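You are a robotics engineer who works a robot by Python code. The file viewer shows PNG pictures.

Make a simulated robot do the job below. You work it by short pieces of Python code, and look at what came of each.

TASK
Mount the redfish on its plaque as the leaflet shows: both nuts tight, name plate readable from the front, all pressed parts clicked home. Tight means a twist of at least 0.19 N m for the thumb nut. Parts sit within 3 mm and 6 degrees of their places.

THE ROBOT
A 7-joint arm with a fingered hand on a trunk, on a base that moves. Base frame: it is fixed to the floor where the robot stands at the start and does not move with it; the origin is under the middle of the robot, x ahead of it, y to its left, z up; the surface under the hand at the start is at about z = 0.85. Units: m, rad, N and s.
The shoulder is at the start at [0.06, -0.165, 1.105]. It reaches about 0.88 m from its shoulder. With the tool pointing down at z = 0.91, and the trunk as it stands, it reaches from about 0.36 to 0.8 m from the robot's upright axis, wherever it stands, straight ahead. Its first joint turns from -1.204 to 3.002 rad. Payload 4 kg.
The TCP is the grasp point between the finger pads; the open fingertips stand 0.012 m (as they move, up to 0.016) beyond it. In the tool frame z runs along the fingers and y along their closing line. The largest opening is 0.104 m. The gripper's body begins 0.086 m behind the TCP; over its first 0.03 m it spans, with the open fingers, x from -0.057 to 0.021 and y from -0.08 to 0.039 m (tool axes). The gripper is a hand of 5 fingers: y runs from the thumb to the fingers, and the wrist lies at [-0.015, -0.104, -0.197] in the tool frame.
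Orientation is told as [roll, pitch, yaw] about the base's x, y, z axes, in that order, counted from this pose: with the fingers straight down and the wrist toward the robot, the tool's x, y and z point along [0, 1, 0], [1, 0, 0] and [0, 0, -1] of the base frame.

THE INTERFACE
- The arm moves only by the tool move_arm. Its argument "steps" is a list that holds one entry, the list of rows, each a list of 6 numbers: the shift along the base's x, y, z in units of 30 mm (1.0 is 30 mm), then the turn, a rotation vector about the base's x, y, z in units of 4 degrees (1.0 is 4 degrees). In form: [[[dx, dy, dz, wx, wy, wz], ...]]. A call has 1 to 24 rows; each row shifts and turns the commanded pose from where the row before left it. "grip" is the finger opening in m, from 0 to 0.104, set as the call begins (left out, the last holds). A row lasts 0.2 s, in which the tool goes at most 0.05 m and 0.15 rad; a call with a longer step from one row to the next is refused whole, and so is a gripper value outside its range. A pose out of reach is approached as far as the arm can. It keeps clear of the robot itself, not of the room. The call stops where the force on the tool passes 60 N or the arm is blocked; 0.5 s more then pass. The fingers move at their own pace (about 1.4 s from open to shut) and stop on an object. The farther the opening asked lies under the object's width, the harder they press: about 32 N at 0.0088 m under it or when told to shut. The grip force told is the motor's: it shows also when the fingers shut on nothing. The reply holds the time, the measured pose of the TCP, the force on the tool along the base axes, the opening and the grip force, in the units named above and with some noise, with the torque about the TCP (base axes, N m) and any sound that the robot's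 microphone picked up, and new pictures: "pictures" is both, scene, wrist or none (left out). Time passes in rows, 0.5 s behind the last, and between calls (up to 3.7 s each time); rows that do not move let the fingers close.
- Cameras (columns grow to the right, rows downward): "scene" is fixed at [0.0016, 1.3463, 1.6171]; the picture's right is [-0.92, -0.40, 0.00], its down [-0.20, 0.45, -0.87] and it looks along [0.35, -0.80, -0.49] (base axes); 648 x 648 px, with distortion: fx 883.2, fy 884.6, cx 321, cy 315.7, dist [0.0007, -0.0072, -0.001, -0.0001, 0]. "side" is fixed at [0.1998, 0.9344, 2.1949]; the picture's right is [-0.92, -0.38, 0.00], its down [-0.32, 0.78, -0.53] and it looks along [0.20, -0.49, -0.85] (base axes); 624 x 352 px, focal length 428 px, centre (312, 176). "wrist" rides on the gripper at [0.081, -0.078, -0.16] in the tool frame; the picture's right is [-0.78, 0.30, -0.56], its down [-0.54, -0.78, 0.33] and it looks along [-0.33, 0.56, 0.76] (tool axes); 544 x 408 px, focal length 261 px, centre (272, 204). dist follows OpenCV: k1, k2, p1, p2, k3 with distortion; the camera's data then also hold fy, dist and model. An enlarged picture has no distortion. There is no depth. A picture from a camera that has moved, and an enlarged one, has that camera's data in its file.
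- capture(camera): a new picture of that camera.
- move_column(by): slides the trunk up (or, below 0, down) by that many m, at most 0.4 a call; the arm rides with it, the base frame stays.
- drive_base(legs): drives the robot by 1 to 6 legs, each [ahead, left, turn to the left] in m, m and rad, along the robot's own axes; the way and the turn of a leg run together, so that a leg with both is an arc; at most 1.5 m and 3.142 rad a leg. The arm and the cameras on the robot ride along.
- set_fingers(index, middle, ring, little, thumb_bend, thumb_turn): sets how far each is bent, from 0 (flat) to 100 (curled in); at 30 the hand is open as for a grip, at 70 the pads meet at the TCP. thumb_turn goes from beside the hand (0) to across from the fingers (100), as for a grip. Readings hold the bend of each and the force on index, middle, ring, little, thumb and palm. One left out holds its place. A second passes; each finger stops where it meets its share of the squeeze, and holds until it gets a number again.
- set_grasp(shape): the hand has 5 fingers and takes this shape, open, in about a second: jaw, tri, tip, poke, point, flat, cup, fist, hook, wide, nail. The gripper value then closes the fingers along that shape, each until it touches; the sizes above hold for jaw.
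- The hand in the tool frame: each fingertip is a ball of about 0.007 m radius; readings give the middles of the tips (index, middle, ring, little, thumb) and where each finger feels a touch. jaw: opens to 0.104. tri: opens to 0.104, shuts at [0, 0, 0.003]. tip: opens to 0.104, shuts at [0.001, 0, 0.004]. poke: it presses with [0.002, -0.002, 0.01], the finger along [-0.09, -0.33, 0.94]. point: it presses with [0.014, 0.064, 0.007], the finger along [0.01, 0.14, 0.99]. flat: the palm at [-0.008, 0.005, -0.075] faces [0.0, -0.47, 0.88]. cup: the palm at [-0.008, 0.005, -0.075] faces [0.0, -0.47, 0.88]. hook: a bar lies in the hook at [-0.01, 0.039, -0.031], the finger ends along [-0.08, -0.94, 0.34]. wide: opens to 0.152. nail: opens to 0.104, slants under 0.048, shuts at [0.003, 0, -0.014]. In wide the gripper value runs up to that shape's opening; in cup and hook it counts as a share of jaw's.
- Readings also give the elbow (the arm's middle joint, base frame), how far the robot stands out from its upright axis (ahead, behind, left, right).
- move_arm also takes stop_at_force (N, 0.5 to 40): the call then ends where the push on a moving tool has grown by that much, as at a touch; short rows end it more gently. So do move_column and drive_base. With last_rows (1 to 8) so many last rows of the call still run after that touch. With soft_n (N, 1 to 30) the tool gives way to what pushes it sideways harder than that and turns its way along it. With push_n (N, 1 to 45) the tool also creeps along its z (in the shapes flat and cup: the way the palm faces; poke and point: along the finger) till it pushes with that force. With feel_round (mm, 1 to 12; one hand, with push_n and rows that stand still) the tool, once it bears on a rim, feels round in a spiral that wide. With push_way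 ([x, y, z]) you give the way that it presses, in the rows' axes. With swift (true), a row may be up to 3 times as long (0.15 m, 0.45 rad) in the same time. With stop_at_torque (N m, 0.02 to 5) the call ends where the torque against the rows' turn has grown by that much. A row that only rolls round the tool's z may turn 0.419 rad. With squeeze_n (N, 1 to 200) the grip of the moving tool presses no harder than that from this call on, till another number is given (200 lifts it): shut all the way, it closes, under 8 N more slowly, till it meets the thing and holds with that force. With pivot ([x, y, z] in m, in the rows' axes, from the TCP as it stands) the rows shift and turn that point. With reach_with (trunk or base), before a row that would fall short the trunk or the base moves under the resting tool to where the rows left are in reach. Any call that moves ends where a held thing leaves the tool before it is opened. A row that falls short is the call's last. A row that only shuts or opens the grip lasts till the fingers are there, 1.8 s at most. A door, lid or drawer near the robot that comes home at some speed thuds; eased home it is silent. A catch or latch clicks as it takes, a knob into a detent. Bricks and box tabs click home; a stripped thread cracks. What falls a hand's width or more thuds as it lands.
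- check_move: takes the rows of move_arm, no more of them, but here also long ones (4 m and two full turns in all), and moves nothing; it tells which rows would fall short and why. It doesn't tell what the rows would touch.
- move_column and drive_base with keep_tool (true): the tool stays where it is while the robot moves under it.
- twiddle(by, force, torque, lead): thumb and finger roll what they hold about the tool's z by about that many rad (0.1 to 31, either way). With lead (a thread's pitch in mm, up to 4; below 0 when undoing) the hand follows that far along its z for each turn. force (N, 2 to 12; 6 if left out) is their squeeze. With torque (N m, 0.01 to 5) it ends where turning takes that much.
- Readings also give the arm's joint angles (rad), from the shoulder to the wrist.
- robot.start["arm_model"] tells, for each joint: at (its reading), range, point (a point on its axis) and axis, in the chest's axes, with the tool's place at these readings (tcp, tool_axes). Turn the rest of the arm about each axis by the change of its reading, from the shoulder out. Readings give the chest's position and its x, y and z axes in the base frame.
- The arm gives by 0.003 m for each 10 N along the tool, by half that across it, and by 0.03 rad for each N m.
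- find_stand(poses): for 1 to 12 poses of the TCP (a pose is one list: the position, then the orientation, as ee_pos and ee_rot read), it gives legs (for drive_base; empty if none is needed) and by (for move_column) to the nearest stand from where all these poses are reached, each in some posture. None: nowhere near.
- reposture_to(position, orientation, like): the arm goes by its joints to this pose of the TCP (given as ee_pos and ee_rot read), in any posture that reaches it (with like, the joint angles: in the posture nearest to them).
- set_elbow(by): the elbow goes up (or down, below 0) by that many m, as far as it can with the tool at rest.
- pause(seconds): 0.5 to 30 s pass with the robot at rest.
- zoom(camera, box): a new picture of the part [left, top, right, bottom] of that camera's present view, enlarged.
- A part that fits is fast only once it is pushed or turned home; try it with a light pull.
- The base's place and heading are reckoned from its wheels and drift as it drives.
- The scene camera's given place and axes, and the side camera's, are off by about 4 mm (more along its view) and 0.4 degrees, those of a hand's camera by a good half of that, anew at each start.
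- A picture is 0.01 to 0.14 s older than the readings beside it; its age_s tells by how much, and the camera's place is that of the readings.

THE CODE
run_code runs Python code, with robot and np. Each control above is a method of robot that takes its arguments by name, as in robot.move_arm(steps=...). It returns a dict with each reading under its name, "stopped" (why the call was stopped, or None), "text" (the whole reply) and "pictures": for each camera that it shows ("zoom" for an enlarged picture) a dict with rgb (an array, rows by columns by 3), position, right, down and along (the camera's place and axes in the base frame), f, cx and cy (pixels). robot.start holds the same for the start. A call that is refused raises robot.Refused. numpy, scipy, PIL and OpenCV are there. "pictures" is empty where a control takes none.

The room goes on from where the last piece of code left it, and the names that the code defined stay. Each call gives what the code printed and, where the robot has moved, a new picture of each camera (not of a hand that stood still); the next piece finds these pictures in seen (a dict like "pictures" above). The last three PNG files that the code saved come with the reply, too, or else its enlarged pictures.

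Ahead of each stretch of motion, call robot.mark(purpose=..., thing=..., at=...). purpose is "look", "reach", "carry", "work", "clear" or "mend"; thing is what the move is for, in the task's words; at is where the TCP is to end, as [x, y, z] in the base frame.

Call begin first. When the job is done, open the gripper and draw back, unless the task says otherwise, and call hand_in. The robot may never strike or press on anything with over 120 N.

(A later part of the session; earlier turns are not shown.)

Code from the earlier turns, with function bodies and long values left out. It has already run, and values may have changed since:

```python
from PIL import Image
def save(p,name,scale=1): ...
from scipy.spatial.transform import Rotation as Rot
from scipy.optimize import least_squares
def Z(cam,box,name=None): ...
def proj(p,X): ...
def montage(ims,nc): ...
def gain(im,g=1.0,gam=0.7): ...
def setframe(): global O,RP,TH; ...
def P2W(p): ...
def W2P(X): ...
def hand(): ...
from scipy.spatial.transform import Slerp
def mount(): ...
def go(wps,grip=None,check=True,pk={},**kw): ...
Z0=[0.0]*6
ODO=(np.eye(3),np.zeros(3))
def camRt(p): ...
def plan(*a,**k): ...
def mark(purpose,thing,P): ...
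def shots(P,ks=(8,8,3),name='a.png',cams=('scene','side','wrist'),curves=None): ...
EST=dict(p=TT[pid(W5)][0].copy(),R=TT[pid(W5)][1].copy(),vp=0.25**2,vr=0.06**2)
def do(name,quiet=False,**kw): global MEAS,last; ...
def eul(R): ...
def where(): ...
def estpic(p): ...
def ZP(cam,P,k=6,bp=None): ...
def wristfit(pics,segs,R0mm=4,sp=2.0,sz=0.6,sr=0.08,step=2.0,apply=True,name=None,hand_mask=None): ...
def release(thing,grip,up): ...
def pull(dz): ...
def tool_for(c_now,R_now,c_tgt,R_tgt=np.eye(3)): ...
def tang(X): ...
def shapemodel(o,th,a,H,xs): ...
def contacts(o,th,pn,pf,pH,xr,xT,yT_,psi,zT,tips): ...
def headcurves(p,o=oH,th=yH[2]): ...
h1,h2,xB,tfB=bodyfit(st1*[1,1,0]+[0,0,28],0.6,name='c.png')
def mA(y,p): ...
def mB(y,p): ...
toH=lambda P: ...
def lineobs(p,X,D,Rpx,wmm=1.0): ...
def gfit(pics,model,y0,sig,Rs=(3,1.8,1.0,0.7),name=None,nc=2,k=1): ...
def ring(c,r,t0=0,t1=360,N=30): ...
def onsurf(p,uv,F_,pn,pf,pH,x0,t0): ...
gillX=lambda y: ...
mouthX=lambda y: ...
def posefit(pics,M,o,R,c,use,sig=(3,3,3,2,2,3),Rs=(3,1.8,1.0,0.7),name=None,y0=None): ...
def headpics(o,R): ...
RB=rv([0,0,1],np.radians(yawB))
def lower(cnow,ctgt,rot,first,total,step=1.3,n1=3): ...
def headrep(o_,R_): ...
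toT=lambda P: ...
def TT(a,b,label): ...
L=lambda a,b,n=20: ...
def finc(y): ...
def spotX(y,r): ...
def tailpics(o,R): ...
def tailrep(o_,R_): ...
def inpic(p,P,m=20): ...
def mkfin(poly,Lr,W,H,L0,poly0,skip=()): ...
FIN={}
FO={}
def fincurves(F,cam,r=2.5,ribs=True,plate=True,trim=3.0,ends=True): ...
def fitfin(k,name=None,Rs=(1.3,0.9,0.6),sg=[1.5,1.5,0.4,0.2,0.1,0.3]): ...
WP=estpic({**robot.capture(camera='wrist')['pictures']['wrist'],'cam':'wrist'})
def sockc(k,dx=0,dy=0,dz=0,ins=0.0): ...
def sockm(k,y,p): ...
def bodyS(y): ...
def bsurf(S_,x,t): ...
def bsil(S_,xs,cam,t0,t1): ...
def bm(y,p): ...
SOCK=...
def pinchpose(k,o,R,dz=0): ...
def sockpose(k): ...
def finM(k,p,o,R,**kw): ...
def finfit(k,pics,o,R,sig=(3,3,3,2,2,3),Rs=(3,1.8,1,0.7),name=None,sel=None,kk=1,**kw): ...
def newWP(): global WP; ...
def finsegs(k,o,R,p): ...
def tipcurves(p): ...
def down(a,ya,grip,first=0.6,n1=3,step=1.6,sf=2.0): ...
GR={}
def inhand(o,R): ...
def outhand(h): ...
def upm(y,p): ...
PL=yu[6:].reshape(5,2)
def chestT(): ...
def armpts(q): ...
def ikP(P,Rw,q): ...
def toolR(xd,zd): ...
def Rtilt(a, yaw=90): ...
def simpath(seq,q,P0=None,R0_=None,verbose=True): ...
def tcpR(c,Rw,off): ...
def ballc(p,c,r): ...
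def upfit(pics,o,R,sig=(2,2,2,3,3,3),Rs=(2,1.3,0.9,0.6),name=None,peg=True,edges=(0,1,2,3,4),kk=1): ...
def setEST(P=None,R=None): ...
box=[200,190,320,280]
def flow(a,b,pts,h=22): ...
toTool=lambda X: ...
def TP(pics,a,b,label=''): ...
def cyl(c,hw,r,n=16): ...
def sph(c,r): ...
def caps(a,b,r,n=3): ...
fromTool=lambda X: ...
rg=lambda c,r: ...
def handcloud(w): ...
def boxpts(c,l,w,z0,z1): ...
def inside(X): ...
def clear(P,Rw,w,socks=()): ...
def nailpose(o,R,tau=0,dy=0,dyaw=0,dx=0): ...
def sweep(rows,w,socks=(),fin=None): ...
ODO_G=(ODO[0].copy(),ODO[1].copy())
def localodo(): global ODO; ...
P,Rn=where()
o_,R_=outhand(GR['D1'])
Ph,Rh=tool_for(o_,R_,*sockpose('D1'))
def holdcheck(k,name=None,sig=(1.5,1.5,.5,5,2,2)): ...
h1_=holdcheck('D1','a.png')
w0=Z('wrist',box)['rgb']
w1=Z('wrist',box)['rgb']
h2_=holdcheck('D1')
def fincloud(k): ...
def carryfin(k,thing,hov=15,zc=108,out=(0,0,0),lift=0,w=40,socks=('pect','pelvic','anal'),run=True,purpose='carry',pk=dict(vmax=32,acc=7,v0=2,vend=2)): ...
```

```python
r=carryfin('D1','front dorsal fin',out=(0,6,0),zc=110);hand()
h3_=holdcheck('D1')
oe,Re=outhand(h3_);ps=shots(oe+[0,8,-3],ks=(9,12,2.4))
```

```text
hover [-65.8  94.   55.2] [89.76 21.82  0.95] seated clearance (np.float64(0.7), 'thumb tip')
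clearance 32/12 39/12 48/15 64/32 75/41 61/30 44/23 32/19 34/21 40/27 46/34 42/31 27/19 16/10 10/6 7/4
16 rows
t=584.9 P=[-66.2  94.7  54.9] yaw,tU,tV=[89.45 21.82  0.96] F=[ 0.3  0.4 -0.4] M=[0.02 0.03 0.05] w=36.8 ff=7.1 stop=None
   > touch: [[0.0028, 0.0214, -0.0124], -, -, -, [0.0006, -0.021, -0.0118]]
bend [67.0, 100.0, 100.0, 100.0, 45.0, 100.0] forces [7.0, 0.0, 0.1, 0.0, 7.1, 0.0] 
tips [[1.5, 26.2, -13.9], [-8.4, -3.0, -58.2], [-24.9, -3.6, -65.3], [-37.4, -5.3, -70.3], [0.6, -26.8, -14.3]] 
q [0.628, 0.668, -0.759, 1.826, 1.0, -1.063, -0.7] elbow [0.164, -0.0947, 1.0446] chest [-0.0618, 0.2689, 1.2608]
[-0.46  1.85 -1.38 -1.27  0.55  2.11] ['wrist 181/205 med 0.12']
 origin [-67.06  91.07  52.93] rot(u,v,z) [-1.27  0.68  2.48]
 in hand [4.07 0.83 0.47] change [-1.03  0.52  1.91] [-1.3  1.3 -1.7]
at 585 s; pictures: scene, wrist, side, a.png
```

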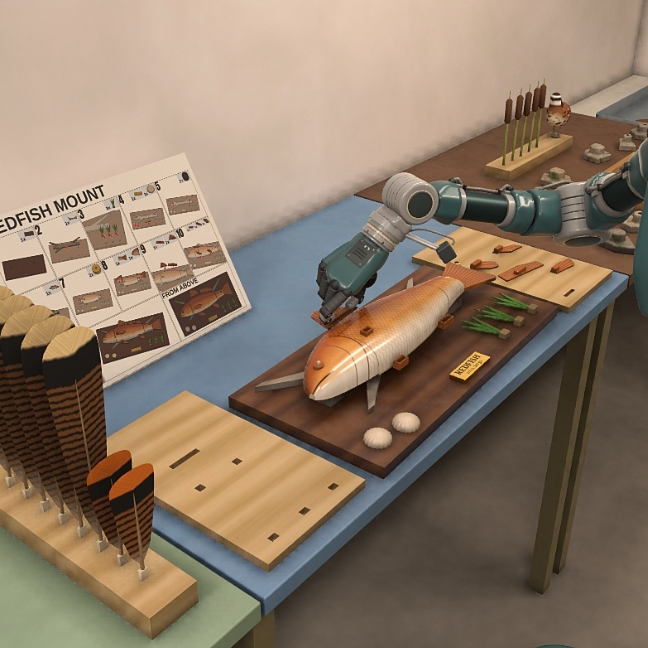

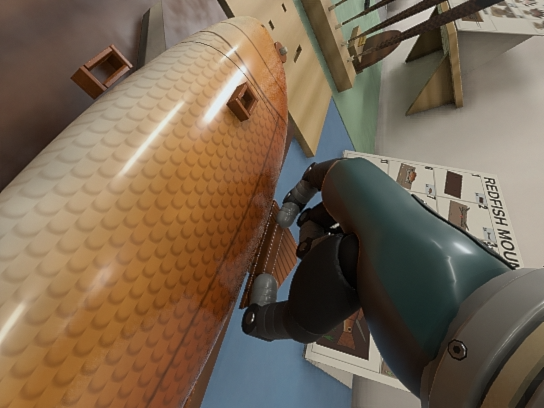

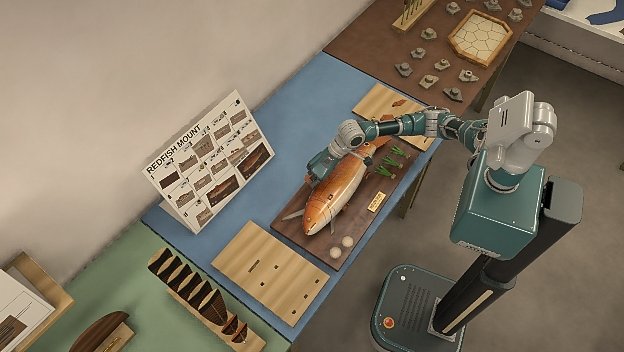

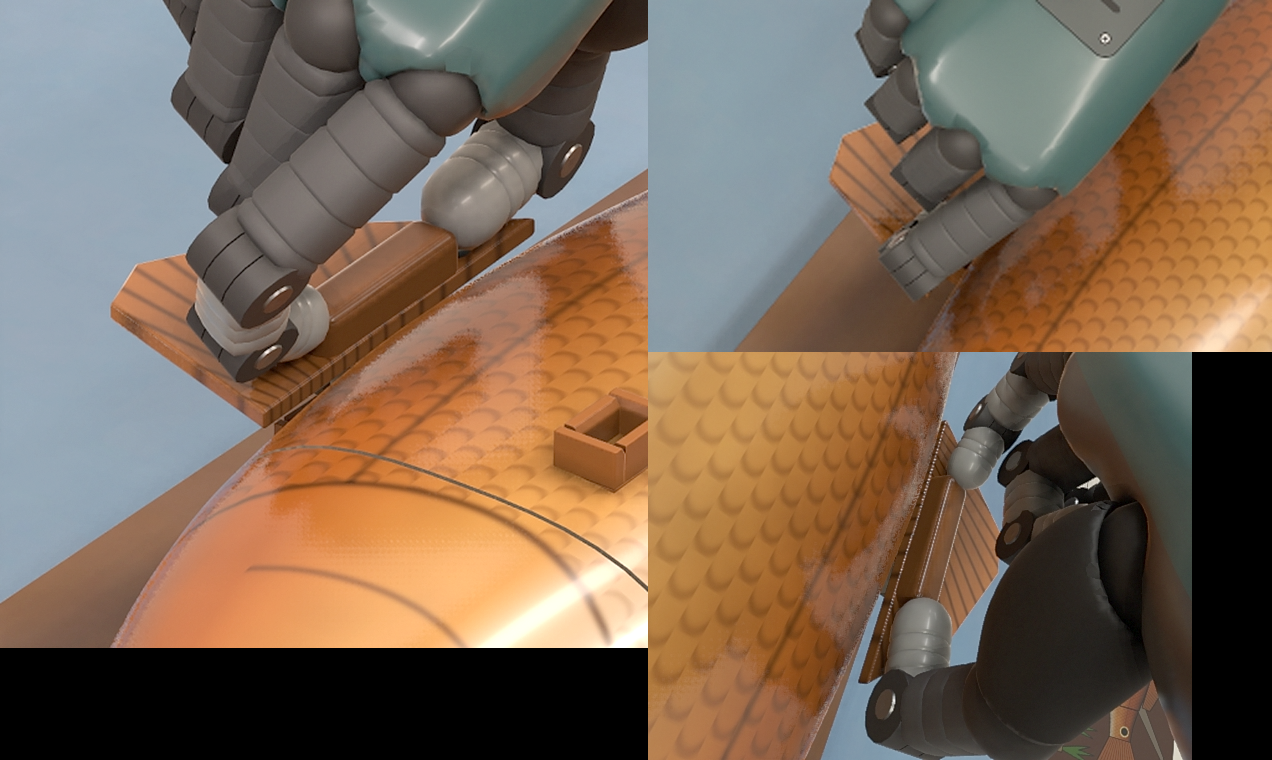

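```python
def socksegs(k,p):
    out=[(X[0],X[-1]) for X,_ in sockm(k,[0,0,0],p)]
    x,y,z,l=SOCK[k];cam=(W2P(camRt(p)[1])-tfB([x,y,z]))@RB;sx,sy=np.sign(cam[0]),np.sign(cam[1])
    for ax,ay in[(sx,-sy),(-sx,sy)]: out.append((tfB([x+ax*l/2,y+ay*6.2,z-0.8]),tfB([x+ax*l/2,y+ay*6.2,z-7])))
    return out
newWP();pw=[ZP('wrist',tfB(SOCK['pect'][:3]),k=5),ZP('wrist',tfB(SOCK['pelvic'][:3]),k=5)]
x=wristfit(pw,socksegs('pect',pw[0])+socksegs('pelvic',pw[1]),3,2,sz=1.0,sr=0.1,step=0.7,name='b.png');localodo()
newWP();oe,Re=outhand(h3_)
pp=[ZP('scene',oe+[0,10,2],k=10),ZP('side',oe+[-15,20,2],k=14),ZP('wrist',oe+[0,8,4],k=2.6)]
sel={'scene':[0,1,2,3,4,5,6,7,10],'side':[0,1,2]}
oa,Ra=finfit('D1',pp[:2],oe,Re,sig=(2,2,2,2,2,2),sel=sel,Rs=(2.5,1.5,1,0.7))
ob,Rb=finfit('D1',pp,oa,Ra,sig=(2,2,2,2,2,2),sel=sel,Rs=(1.5,1,0.7),name='a.png')
def pegrep(k,o,R):
    os_,Rs_=sockpose(k);l=FIN[k]['L']/2-2
    print('peg ends rel. socket',[np.round((o+R@np.array([x,0,-7])-os_)@Rs_,2).tolist() for x in(-l,l)],'rot',np.degrees(Rot.from_matrix(Rs_.T@R).as_rotvec()).round(2))
pegrep('D1',oa,Ra);pegrep('D1',ob,Rb)
```

```text
wristfit d= [ 1.8   0.68  0.53 -0.07  0.03  0.01] n=156 inl=140 med=0.06 mm
tool [-64.36  95.35  55.4 ] [89.46 21.75  0.99]
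local bias [2.5 1.  1.4]
[-1.34 -3.1  -0.69 -0.43 -2.73 -1.75] ['scene 164/202 med 0.16', 'side 44/47 med 0.11']
 origin [-66.23  88.59  52.78] rot(u,v,z) [-1.81 -1.99  0.7 ]
[ 0.07 -0.06 -0.14  0.26 -0.22 -0.01] ['scene 159/202 med 0.15', 'side 46/48 med 0.10', 'wrist 110/171 med 0.23']
 origin [-66.12  88.57  52.65] rot(u,v,z) [-1.55 -2.21  0.68]
peg ends rel. socket [[-18.32, -0.4, 5.46], [18.57, -0.35, 6.74]] rot [-1.82 -1.98  0.05]
peg ends rel. socket [[-18.19, -0.39, 5.25], [18.69, -0.35, 6.67]] rot [-1.56 -2.2   0.03]
at 585 s; pictures: b.png, a.png
```

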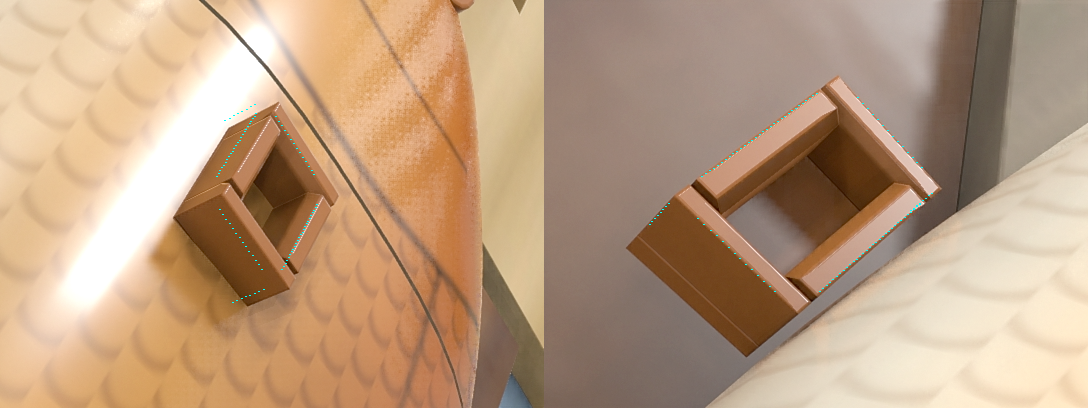

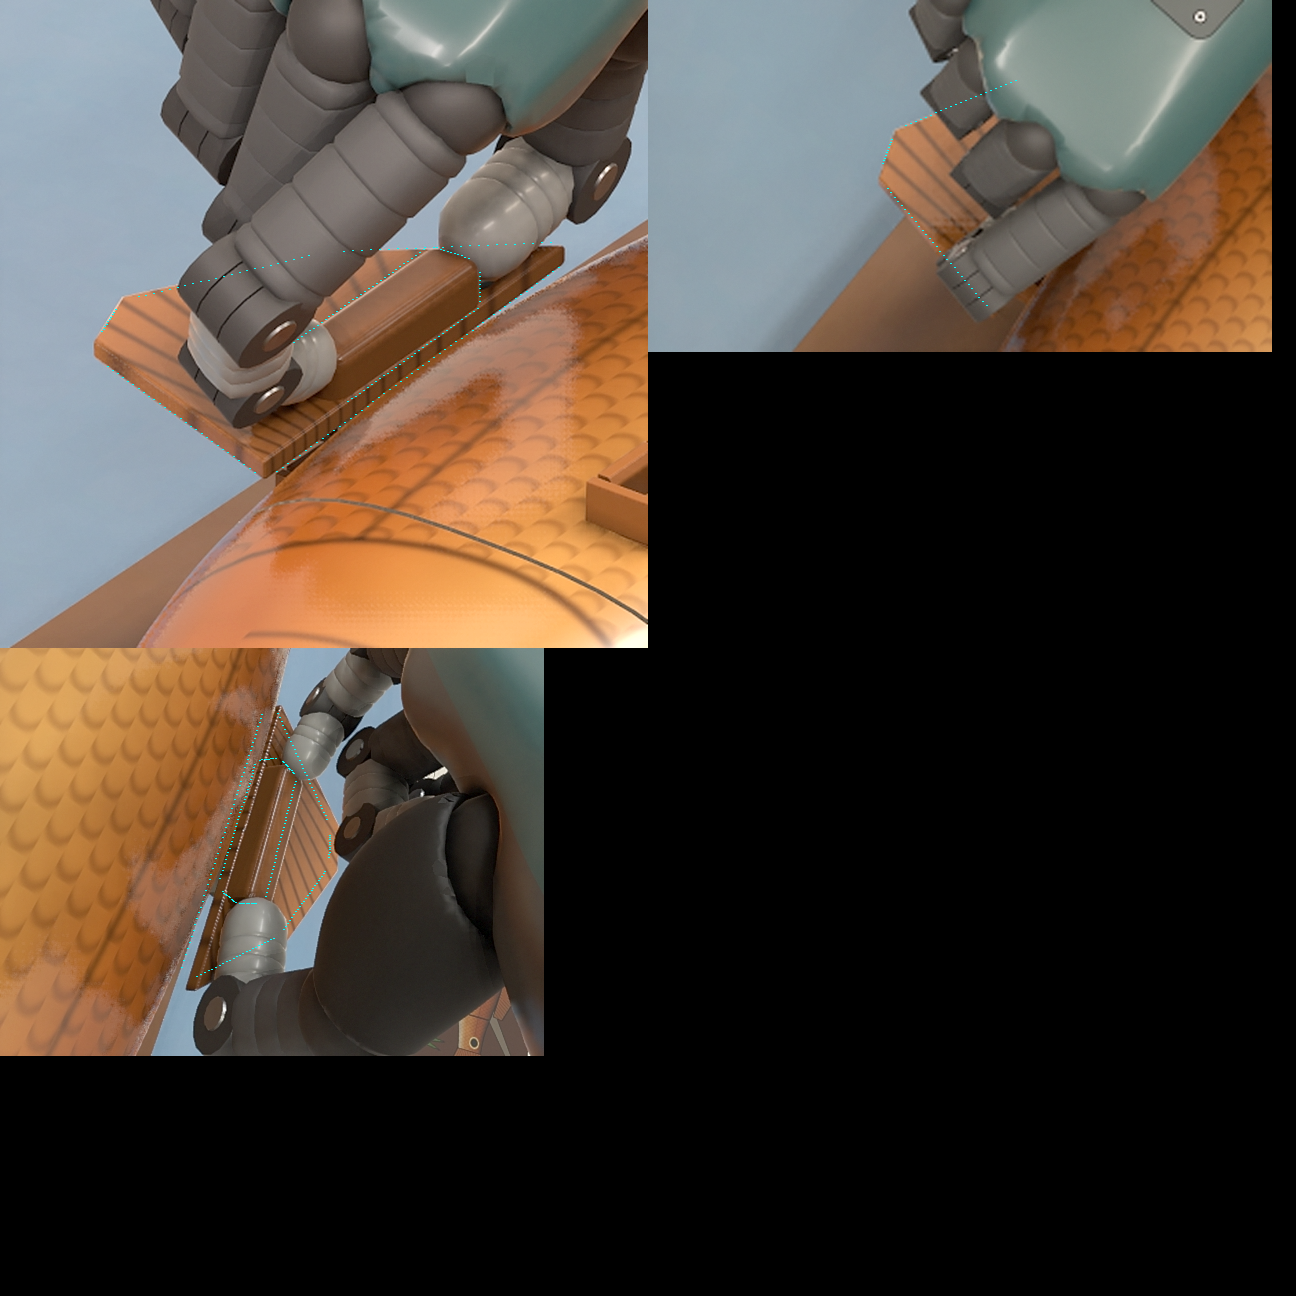

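```python
pw=[ZP('wrist',tfB(SOCK['pect'][:3]),k=6),ZP('wrist',tfB(SOCK['pelvic'][:3]),k=5)]
def up(p,k=1.5,g=1.35): return np.array(Image.fromarray(gain(p['rgb'],g,0.7)).resize((int(p['rgb'].shape[1]*k),int(p['rgb'].shape[0]*k)),Image.BICUBIC))
save(montage([up(p) for p in pw],2),'b.png')
save(montage([up(pp[0],1.25),up(pp[2],1.5,1.7)],2),'a.png');save(up(pp[1],2),'c.png')
```

```text
at 585 s; pictures: b.png, a.png, c.png
```

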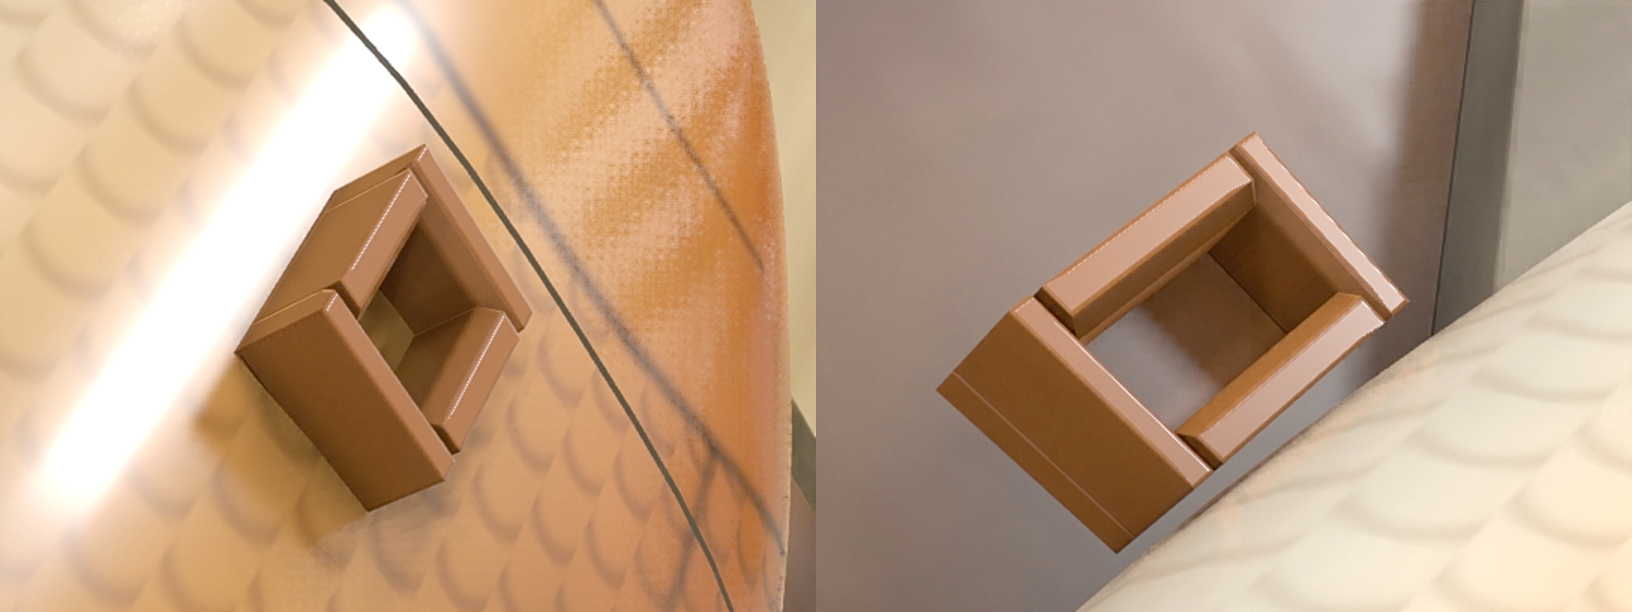

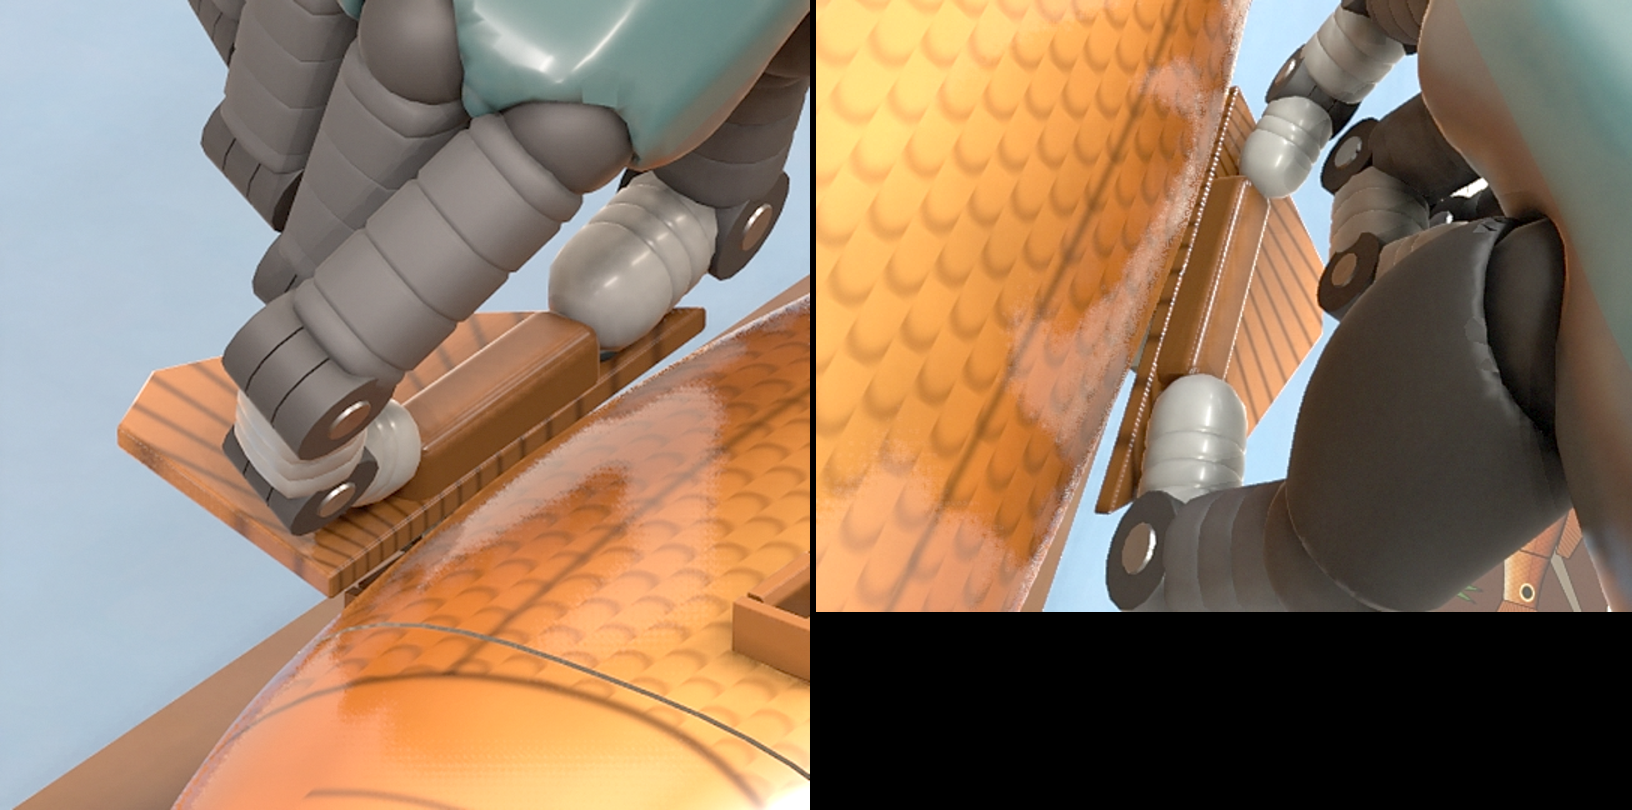

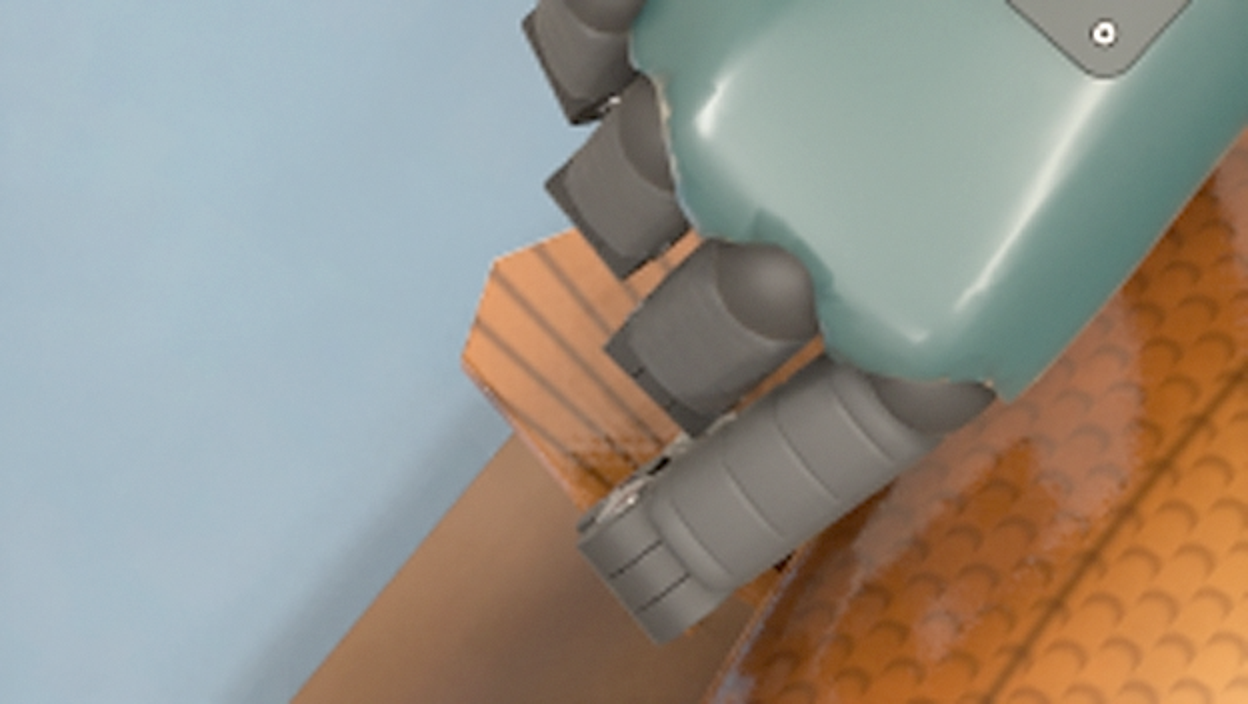

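```python
def bundle(static,moving,o,R,sigT=(3,3,1.5,.15,.15,.15),apply=True):
    """static: [(wrist pic, px, point)], moving: [(pic, px, point in the part's frame)]"""
    p0,Rt0=EST['p'].copy(),EST['R'].copy();tm,Rm=mount()
    def pic(p,x):
        if p['cam']!='wrist': return p
        Rt=Rot.from_rotvec(RP@np.radians(x[3:6])).as_matrix()@Rt0;Rc=(Rt@Rm).T
        return {**p,'position':p0+RP@x[:3]/1000+Rt@tm,'right':Rc[0],'down':Rc[1],'along':Rc[2]}
    def pose(x): return o+x[6:9],Rot.from_rotvec(np.radians(x[9:])).as_matrix()@R
    def res(x):
        o2,R2=pose(x);r=[]
        for p,q,X in static+[(p,q,o2+R2@np.array(X,float)) for p,q,X in moving]:
            pq=pic(p,x);r.append((proj(pq,P2W(X))-q)/(p['f']/np.linalg.norm(P2W(X)-camRt(pq)[1])/1000))
        return np.array(r)
    s=least_squares(lambda x:np.r_[res(x).ravel()/0.25,x[:6]/np.array(sigT),x[6:]/5],np.zeros(12)+1e-3,loss='soft_l1');x=s.x
    print('tool',x[:6].round(2),'res',np.linalg.norm(res(x),axis=1).round(2))
    if apply: setEST(W2P(p0)+x[:3],Rot.from_rotvec(RP@np.radians(x[3:6])).as_matrix()@Rt0)
    return pose(x)
def sc_(k,sx,sy,dz): x,y,z,l=SOCK[k];return tfB([x+sx*l/2,y+sy*6.2,z+dz])
A_=lambda q,s,ox=0:(np.array(q,float)-[ox,0])/s
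st=[(pw[0],A_(q,1.5),sc_('pect',*c)) for q,c in[((426,144),(-1,-1,-.2)),((532,314),(-1,1,-.2)),((447,477),(1,1,-.2)),((324,302),(1,-1,-.2))]]
st+=[(pw[1],A_(q,1.5,816),sc_('pelvic',*c)) for q,c in[((1254,131),(-1,-1,-.2)),((1410,299),(-1,1,-.2)),((1199,486),(1,1,-.2)),((1010,312),(1,-1,-.2)),((936,388),(1,-1,-12)),((1116,553),(1,1,-12))]]
C=PL.copy();C[0]+=[0.4,0.3];C[4]+=[-0.7,0.3]
mv=[(pp[0],A_(q,1.25),np.r_[C[i],z]) for q,i,z in[((117,428),1,3.7),((154,370),2,3.7),((328,579),0,3.7),((329,597),0,0.2),((704,309),4,3.7),((705,325),4,0.2)]]
mv+=[(pp[1],A_(q,2),np.r_[C[i],3.7]) for q,i in[((462,356),1),((495,261),2)]]
mv+=[(pp[2],A_(q,1.5,816),np.r_[C[i],z]) for q,i,z in[((1235,86),0,3.7),((1095,512),4,0.2),((1113,513),4,3.7),((1322,263),1,3.7),((1322,333),2,3.7)]]
oc,Rc_=bundle(st,mv,oa,Ra);pegrep('D1',oc,Rc_);localodo();print(inhand(oc,Rc_)[0])
newWP();pp[2]=estpic(pp[2]);pp[2].pop('sm',None)
sel['wrist']=[0,1,2,5,7,9]
od,Rd=finfit('D1',pp,oc,Rc_,sig=(1,1,1,1.5,1.5,1.5),sel=sel,Rs=(0.9,0.6),name='a.png');pegrep('D1',od,Rd)
oa,Ra=finfit('D1',pp[:2],oc,Rc_,sig=(1,1,1,1.5,1.5,1.5),sel=sel,Rs=(0.9,0.6));pegrep('D1',oa,Ra)
```

```text
tool [-1.95 -0.18 -2.94  0.09  0.06 -0.03] res [0.18 0.42 0.47 0.67 0.49 0.24 0.49 0.15 0.11 0.01 0.5  0.87 0.76 0.87 0.35 0.59 0.64 0.41 1.35 0.66 0.54 2.03 0.08]
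peg ends rel. socket [[-18.48, -0.6, 5.26], [18.41, -0.23, 6.64]] rot [-0.7  -2.14  0.57]
local bias [ 0.5  0.8 -1.5]
[ 6.2064  0.0345 -2.6846]
[-0.14 -0.06  0.22 -0.34  0.37  0.05] ['scene 177/203 med 0.13', 'side 42/49 med 0.12', 'wrist 87/95 med 0.11']
 origin [-66.59  88.31  52.86] rot(u,v,z) [-1.02 -1.77  1.28]
peg ends rel. socket [[-18.71, -0.76, 5.6], [18.18, -0.35, 6.74]] rot [-1.03 -1.77  0.63]
[ 0.09  0.11  0.12 -0.47 -0.03 -0.22] ['scene 170/201 med 0.10', 'side 45/48 med 0.10']
 origin [-66.31  88.45  52.76] rot(u,v,z) [-1.16 -2.17  1.01]
peg ends rel. socket [[-18.38, -0.56, 5.38], [18.5, -0.31, 6.76]] rot [-1.18 -2.16  0.36]
at 585 s; pictures: a.png
```

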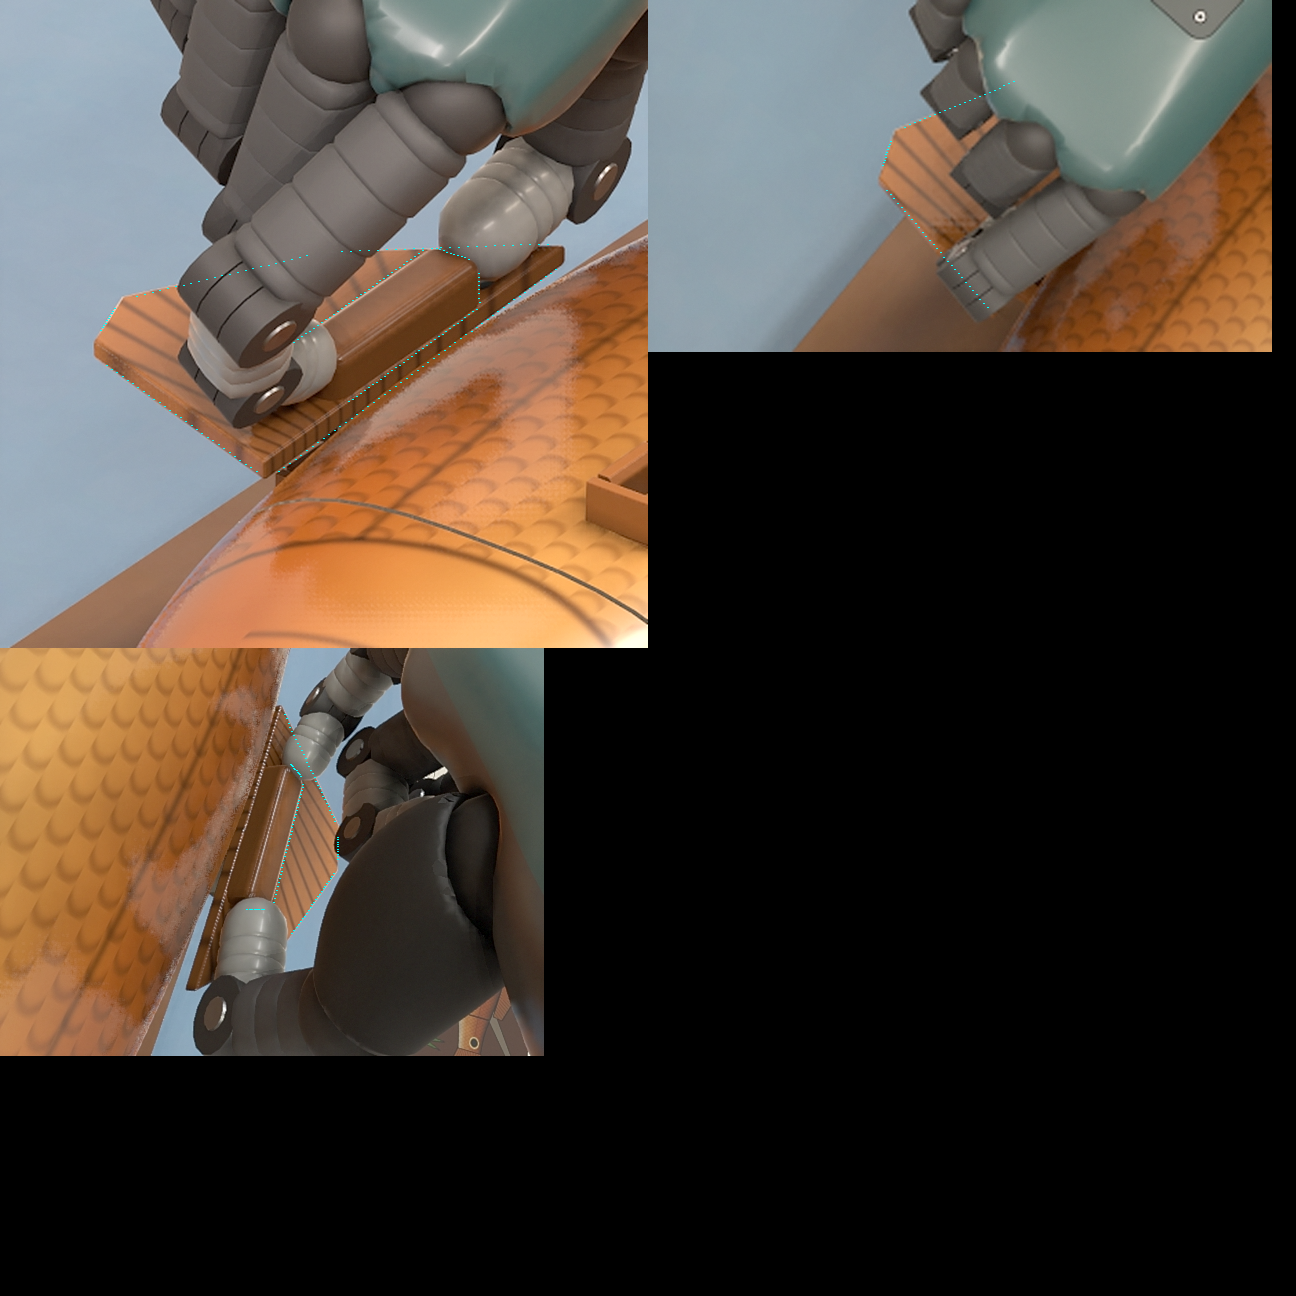

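```python
import inspect
print(od,eul(Rd))
where()
```

```text
[-66.5881  88.3094  52.8623] [-104.6688   -1.9683  179.4376]
at 585 s; pictures: none, as the robot has not moved
```

```python
print(where()[0],eul(where()[1]))
print(np.degrees(Rot.from_matrix(RB@Rd.T).as_rotvec()))
pegrep('D1',od,Rd);pegrep('D1',oa,Ra);pegrep('D1',oc,Rc_)
print(sockpose('D1')[0])
```

```text
[-66.3069  95.1744  52.4569] [89.4297 21.8449  1.0369]
[ 1.0129  1.779  -0.6264]
peg ends rel. socket [[-18.71, -0.76, 5.6], [18.18, -0.35, 6.74]] rot [-1.03 -1.77  0.63]
peg ends rel. socket [[-18.38, -0.56, 5.38], [18.5, -0.31, 6.76]] rot [-1.18 -2.16  0.36]
peg ends rel. socket [[-18.48, -0.6, 5.26], [18.41, -0.23, 6.64]] rot [-0.7  -2.14  0.57]
[-66.1086  88.747   39.6946]
at 585 s; pictures: none, as the robot has not moved
```

```python
Rm3=Rot.from_matrix([Rd,Ra,Rc_]).mean().as_matrix()
cn=np.mean([o_+R_@np.array([0,0,-7.]) for o_,R_ in[(od,Rd),(oa,Ra),(oc,Rc_)]],0)
rot=np.degrees(Rot.from_matrix(RB@Rm3.T).as_rotvec());ct=sockpose('D1')[0]
print(cn,rot)
GR['D1']=inhand(cn+Rm3@np.array([0,0,7.]),Rm3)
mark('work','front dorsal fin',where()[0]-[0,0,13])
rows=lower(cn,ct,rot,4.2,17.0,step=1.3,n1=3)
r=do('move_arm',steps=[rows],stop_at_force=9)
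print(outhand(GR['D1'])[0]);pegrep('D1',*outhand(GR['D1']))
```

```text
[-66.1832  88.2784  45.7592] [ 0.9474  2.0331 -0.5173]
t=587.7 P=[-65.5  94.7  39.1] yaw,tU,tV=[89.13 22.83  2.86] F=[-1.5  0.5  6.9] M=[-0.1  -0.25  0.  ] w=37.4 ff=6.7 stop=None
   > touch: [[0.0001, 0.0224, -0.0126], -, -, -, [0.0016, -0.0251, -0.0102]]
   > heard: snap
[-65.7031  87.9095  39.2829]
peg ends rel. socket [[-18.05, -0.9, -7.45], [18.86, -0.77, -7.38]] rot [ 0.03 -0.1   0.21]
at 588 s; pictures: scene, wrist, side
```

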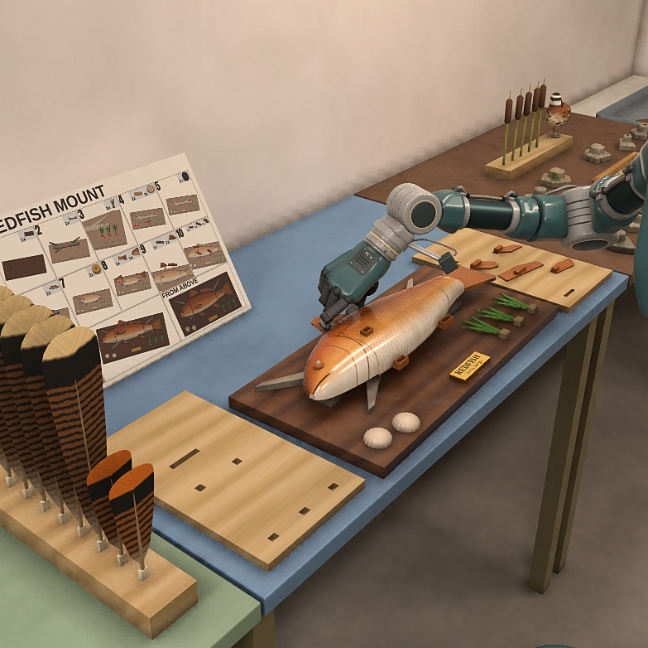

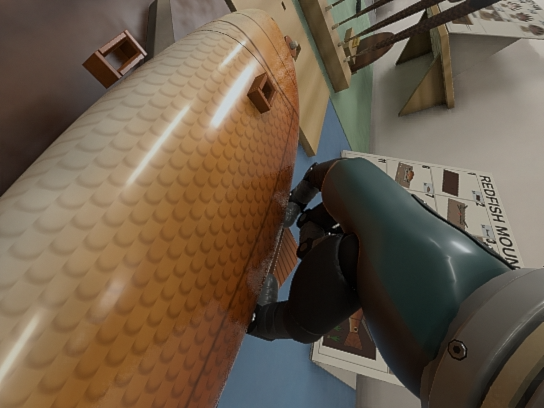

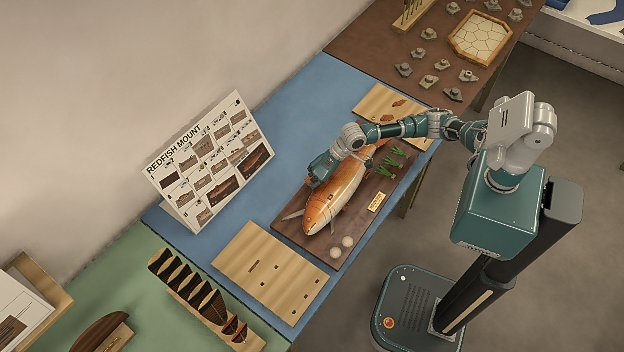

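```python
f=pull(4.8);print(f);pegrep('D1',*outhand(GR['D1']))
pf=[ZP('scene',sockpose('D1')[0]+[0,10,4],k=6),ZP('side',sockpose('D1')[0]+[0,10,4],k=6)]
save(montage([p['rgb'] for p in pf],2),'d1.png')
```

```text
t=588.6 P=[-66.4  94.9  38.9] yaw,tU,tV=[89.16 22.66  2.82] F=[-3.1  0.8 -2.6] M=[ 0.05 -0.06 -0.02] w=37.1 ff=7.2 stop=None
   > mean force: [0.59, 1.77, -1.12]
   > touch: [[0.001, 0.0217, -0.0112], -, -, -, [-0.0005, -0.0195, -0.0132]]
-1.12
peg ends rel. socket [[-18.86, -0.76, -7.66], [18.05, -0.61, -7.57]] rot [-0.14 -0.15  0.24]
at 589 s; pictures: scene, wrist, side, d1.png
```

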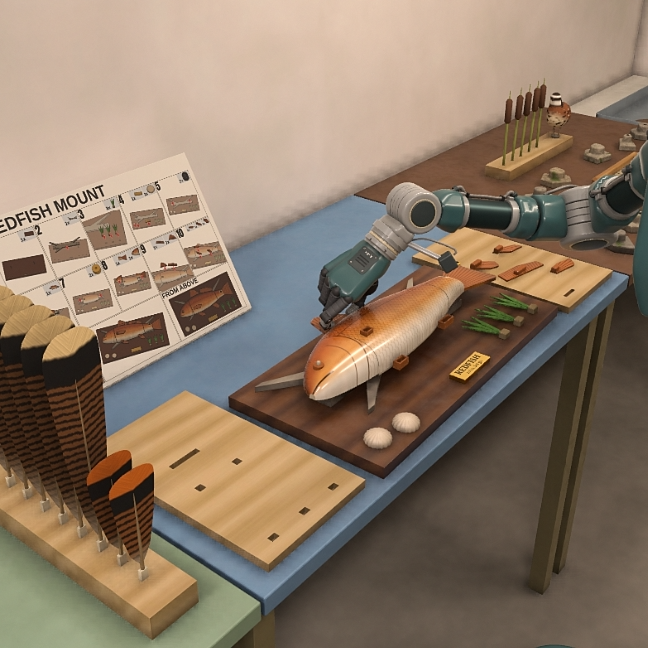

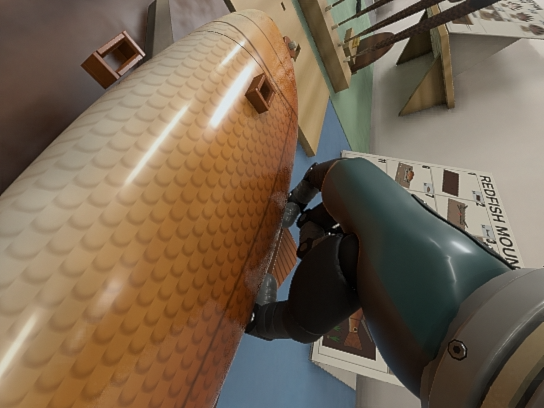

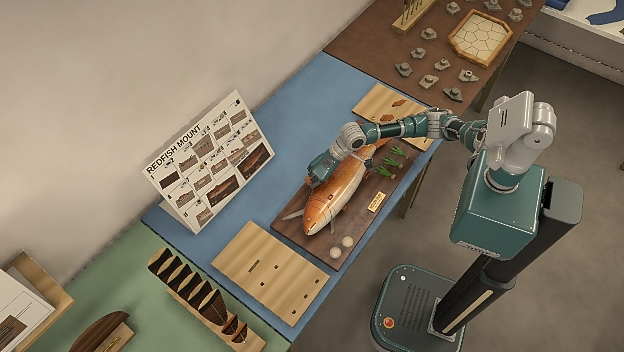

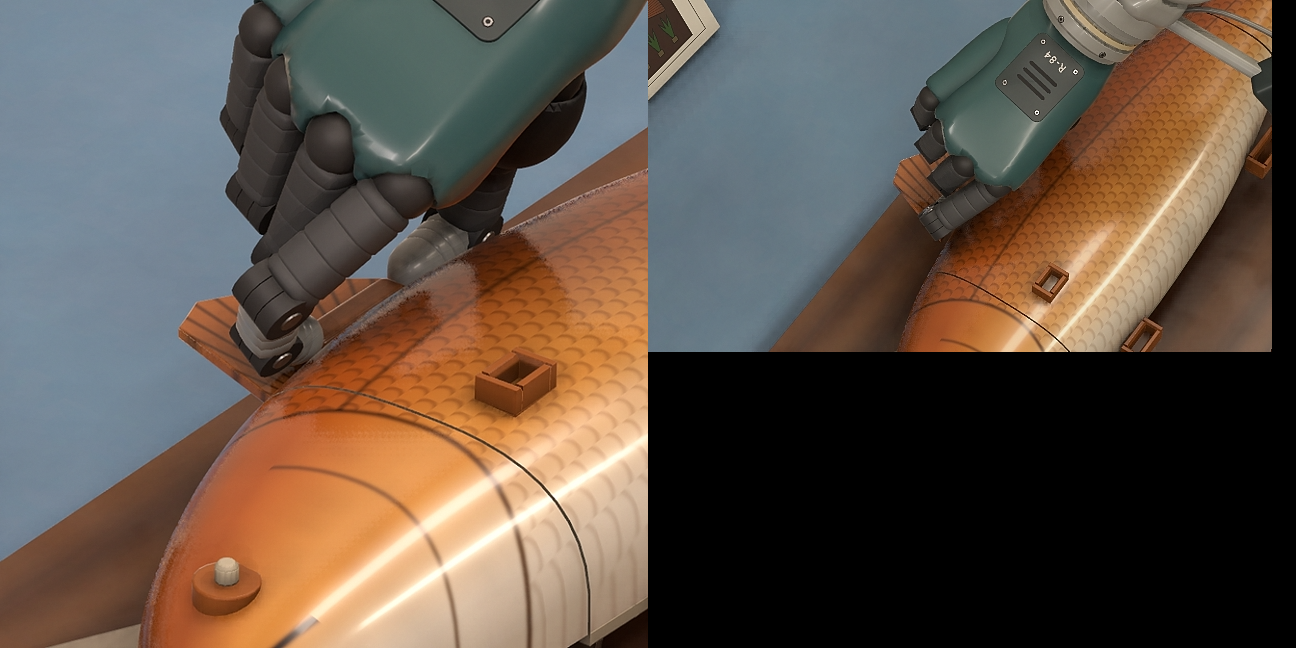

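```python
for tau in(-20,-15,-10,-5,0,5,10):
    print(tau,[(clear(*nailpose(*sockpose('D2'),tau,dy,dyaw),w)) for dy,dyaw in[(0,0),(1.5,-2)] for w in(32,41)])
Pg,Rg=nailpose(*FO['D2'],-15,1.5,-2);print(Pg,eul(Rg))
P,Rn=where()
wps=[(P[0],P[1]+3,P[2]+25,Rn),(P[0]+10,P[1]+5,105,Rn),(Pg[0]-30,Pg[1]+10,105,Rg),(Pg[0],Pg[1],Pg[2]+50,Rg),(Pg[0],Pg[1],Pg[2]+20,Rg)]
pk=dict(rad=[10,35,35,15],vmax=45,acc=10,v0=3,vend=2)
rows=plan(wps,**pk);print(len(rows));sweep(rows,46,('pect',))
print(robot.check_move(steps=[rows])['text'][:400])
```

```text
-20 [(np.float64(2.2), 'index DIP'), (np.float64(1.7), 'index DIP'), (np.float64(4.7), 'index DIP'), (np.float64(4.3), 'index DIP')]
-15 [(np.float64(1.1), 'index DIP'), (np.float64(0.6), 'index DIP'), (np.float64(3.6), 'index DIP'), (np.float64(3.2), 'index DIP')]
-10 [(np.float64(-0.2), 'index DIP'), (np.float64(-0.6), 'index DIP'), (np.float64(2.5), 'index DIP'), (np.float64(2.1), 'index DIP')]
-5 [(np.float64(-1.3), 'index DIP'), (np.float64(-1.8), 'index DIP'), (np.float64(1.3), 'index DIP'), (np.float64(1.0), 'index DIP')]
0 [(np.float64(-2.4), 'index DIP'), (np.float64(-2.9), 'index DIP'), (np.float64(0.3), 'index DIP'), (np.float64(-0.3), 'index DIP')]
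5 [(np.float64(-3.2), 'index DIP'), (np.float64(-3.7), 'index DIP'), (np.float64(-0.6), 'index DIP'), (np.float64(-1.0), 'index DIP')]
10 [(np.float64(-4.0), 'index DIP'), (np.float64(-4.5), 'index DIP'), (np.float64(-1.4), 'index DIP'), (np.float64(-1.7), 'index DIP')]
[377.1162 -16.3593  -6.8321] [ 86.4901 -14.9731   0.9079]
18
clearance 4 15 36 47 46 46 48 49 51 62 82 111 131 138 141 140 139 139
every row is in reach
fingertips at the last pose, as now bent (base frame): [[0.288, -0.183, 0.899], [0.3, -0.217, 0.94], [0.315, -0.223, 0.941], [0.328, -0.228, 0.943], [0.273, -0.233, 0.9]]
at 589 s; pictures: scene, wrist, side
```

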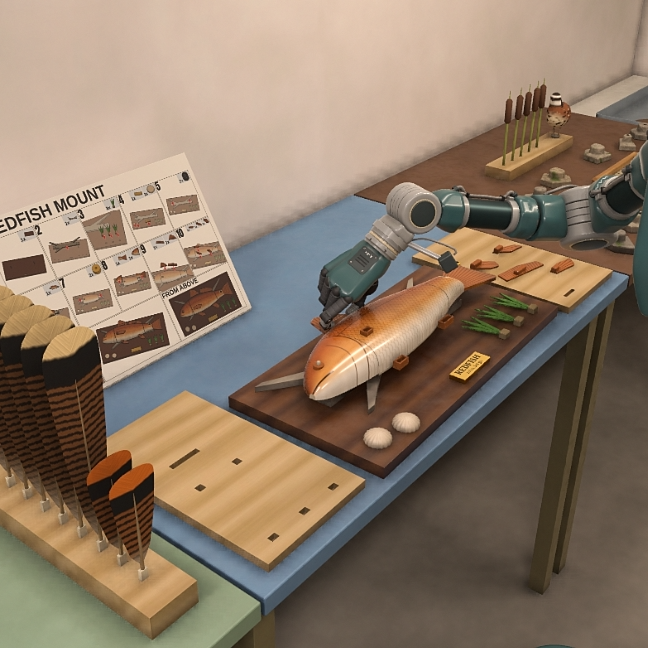

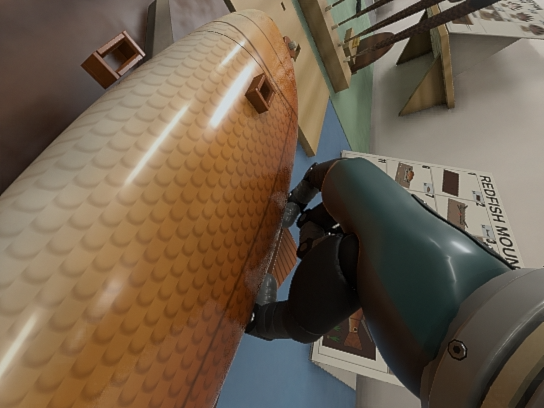

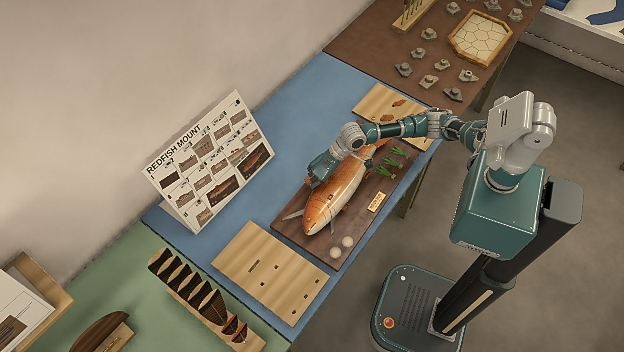

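```python
r=release('front dorsal fin',0.046,40)
ODO=(ODO[0],ODO[1])
P,Rn=where()
mark('reach','rear dorsal fin',Pg)
wps=[(P[0],P[1]+2,P[2]+25,Rn),(P[0]+10,P[1]+5,103,Rn),(Pg[0]-30,Pg[1]+10,100,Rg),(Pg[0],Pg[1],Pg[2]+50,Rg),(Pg[0],Pg[1],Pg[2]+22,Rg)]
print('bias now',RP.T@(ODO[1]-ODO_G[1])*1000)
r=go(wps,pk=dict(rad=[10,35,35,15],vmax=45,acc=10,v0=2,vend=2))
newWP()
segs=sum([finsegs(k,*FO[k],WP) for k in('D2',)],[])
pw=[ZP('wrist',FO['D2'][0]+[0,8,4],k=2.2)]
x=wristfit(pw,segs,R0mm=5,sp=3,sz=1.5,sr=0.15,step=1.5,name='wf.png',apply=False)
```

```text
t=589.9 P=[-65.4  94.8  40.4] yaw,tU,tV=[89.15 22.7   2.96] F=[ 0.2 -0.1 -0.8] M=[0.01 0.   0.  ] w=45.7 ff=0.0 stop=None
   > mean force: [0.43, 0.73, -0.51]
bias now [ 0.529   0.8057 -1.5211]
18 rows
t=593.9 P=[377.9 -15.4  14.7] yaw,tU,tV=[ 86.4  -15.     1.11] F=[-0.5 -0.4  0.2] M=[ 0.03  0.01 -0.03] w=45.7 ff=0.1 stop=None
wristfit d= [ 1.08 -1.63  3.13 -0.02  0.01 -0.08] n=182 inl=130 med=0.17 mm
at 594 s; pictures: scene, wrist, side, wf.png
```

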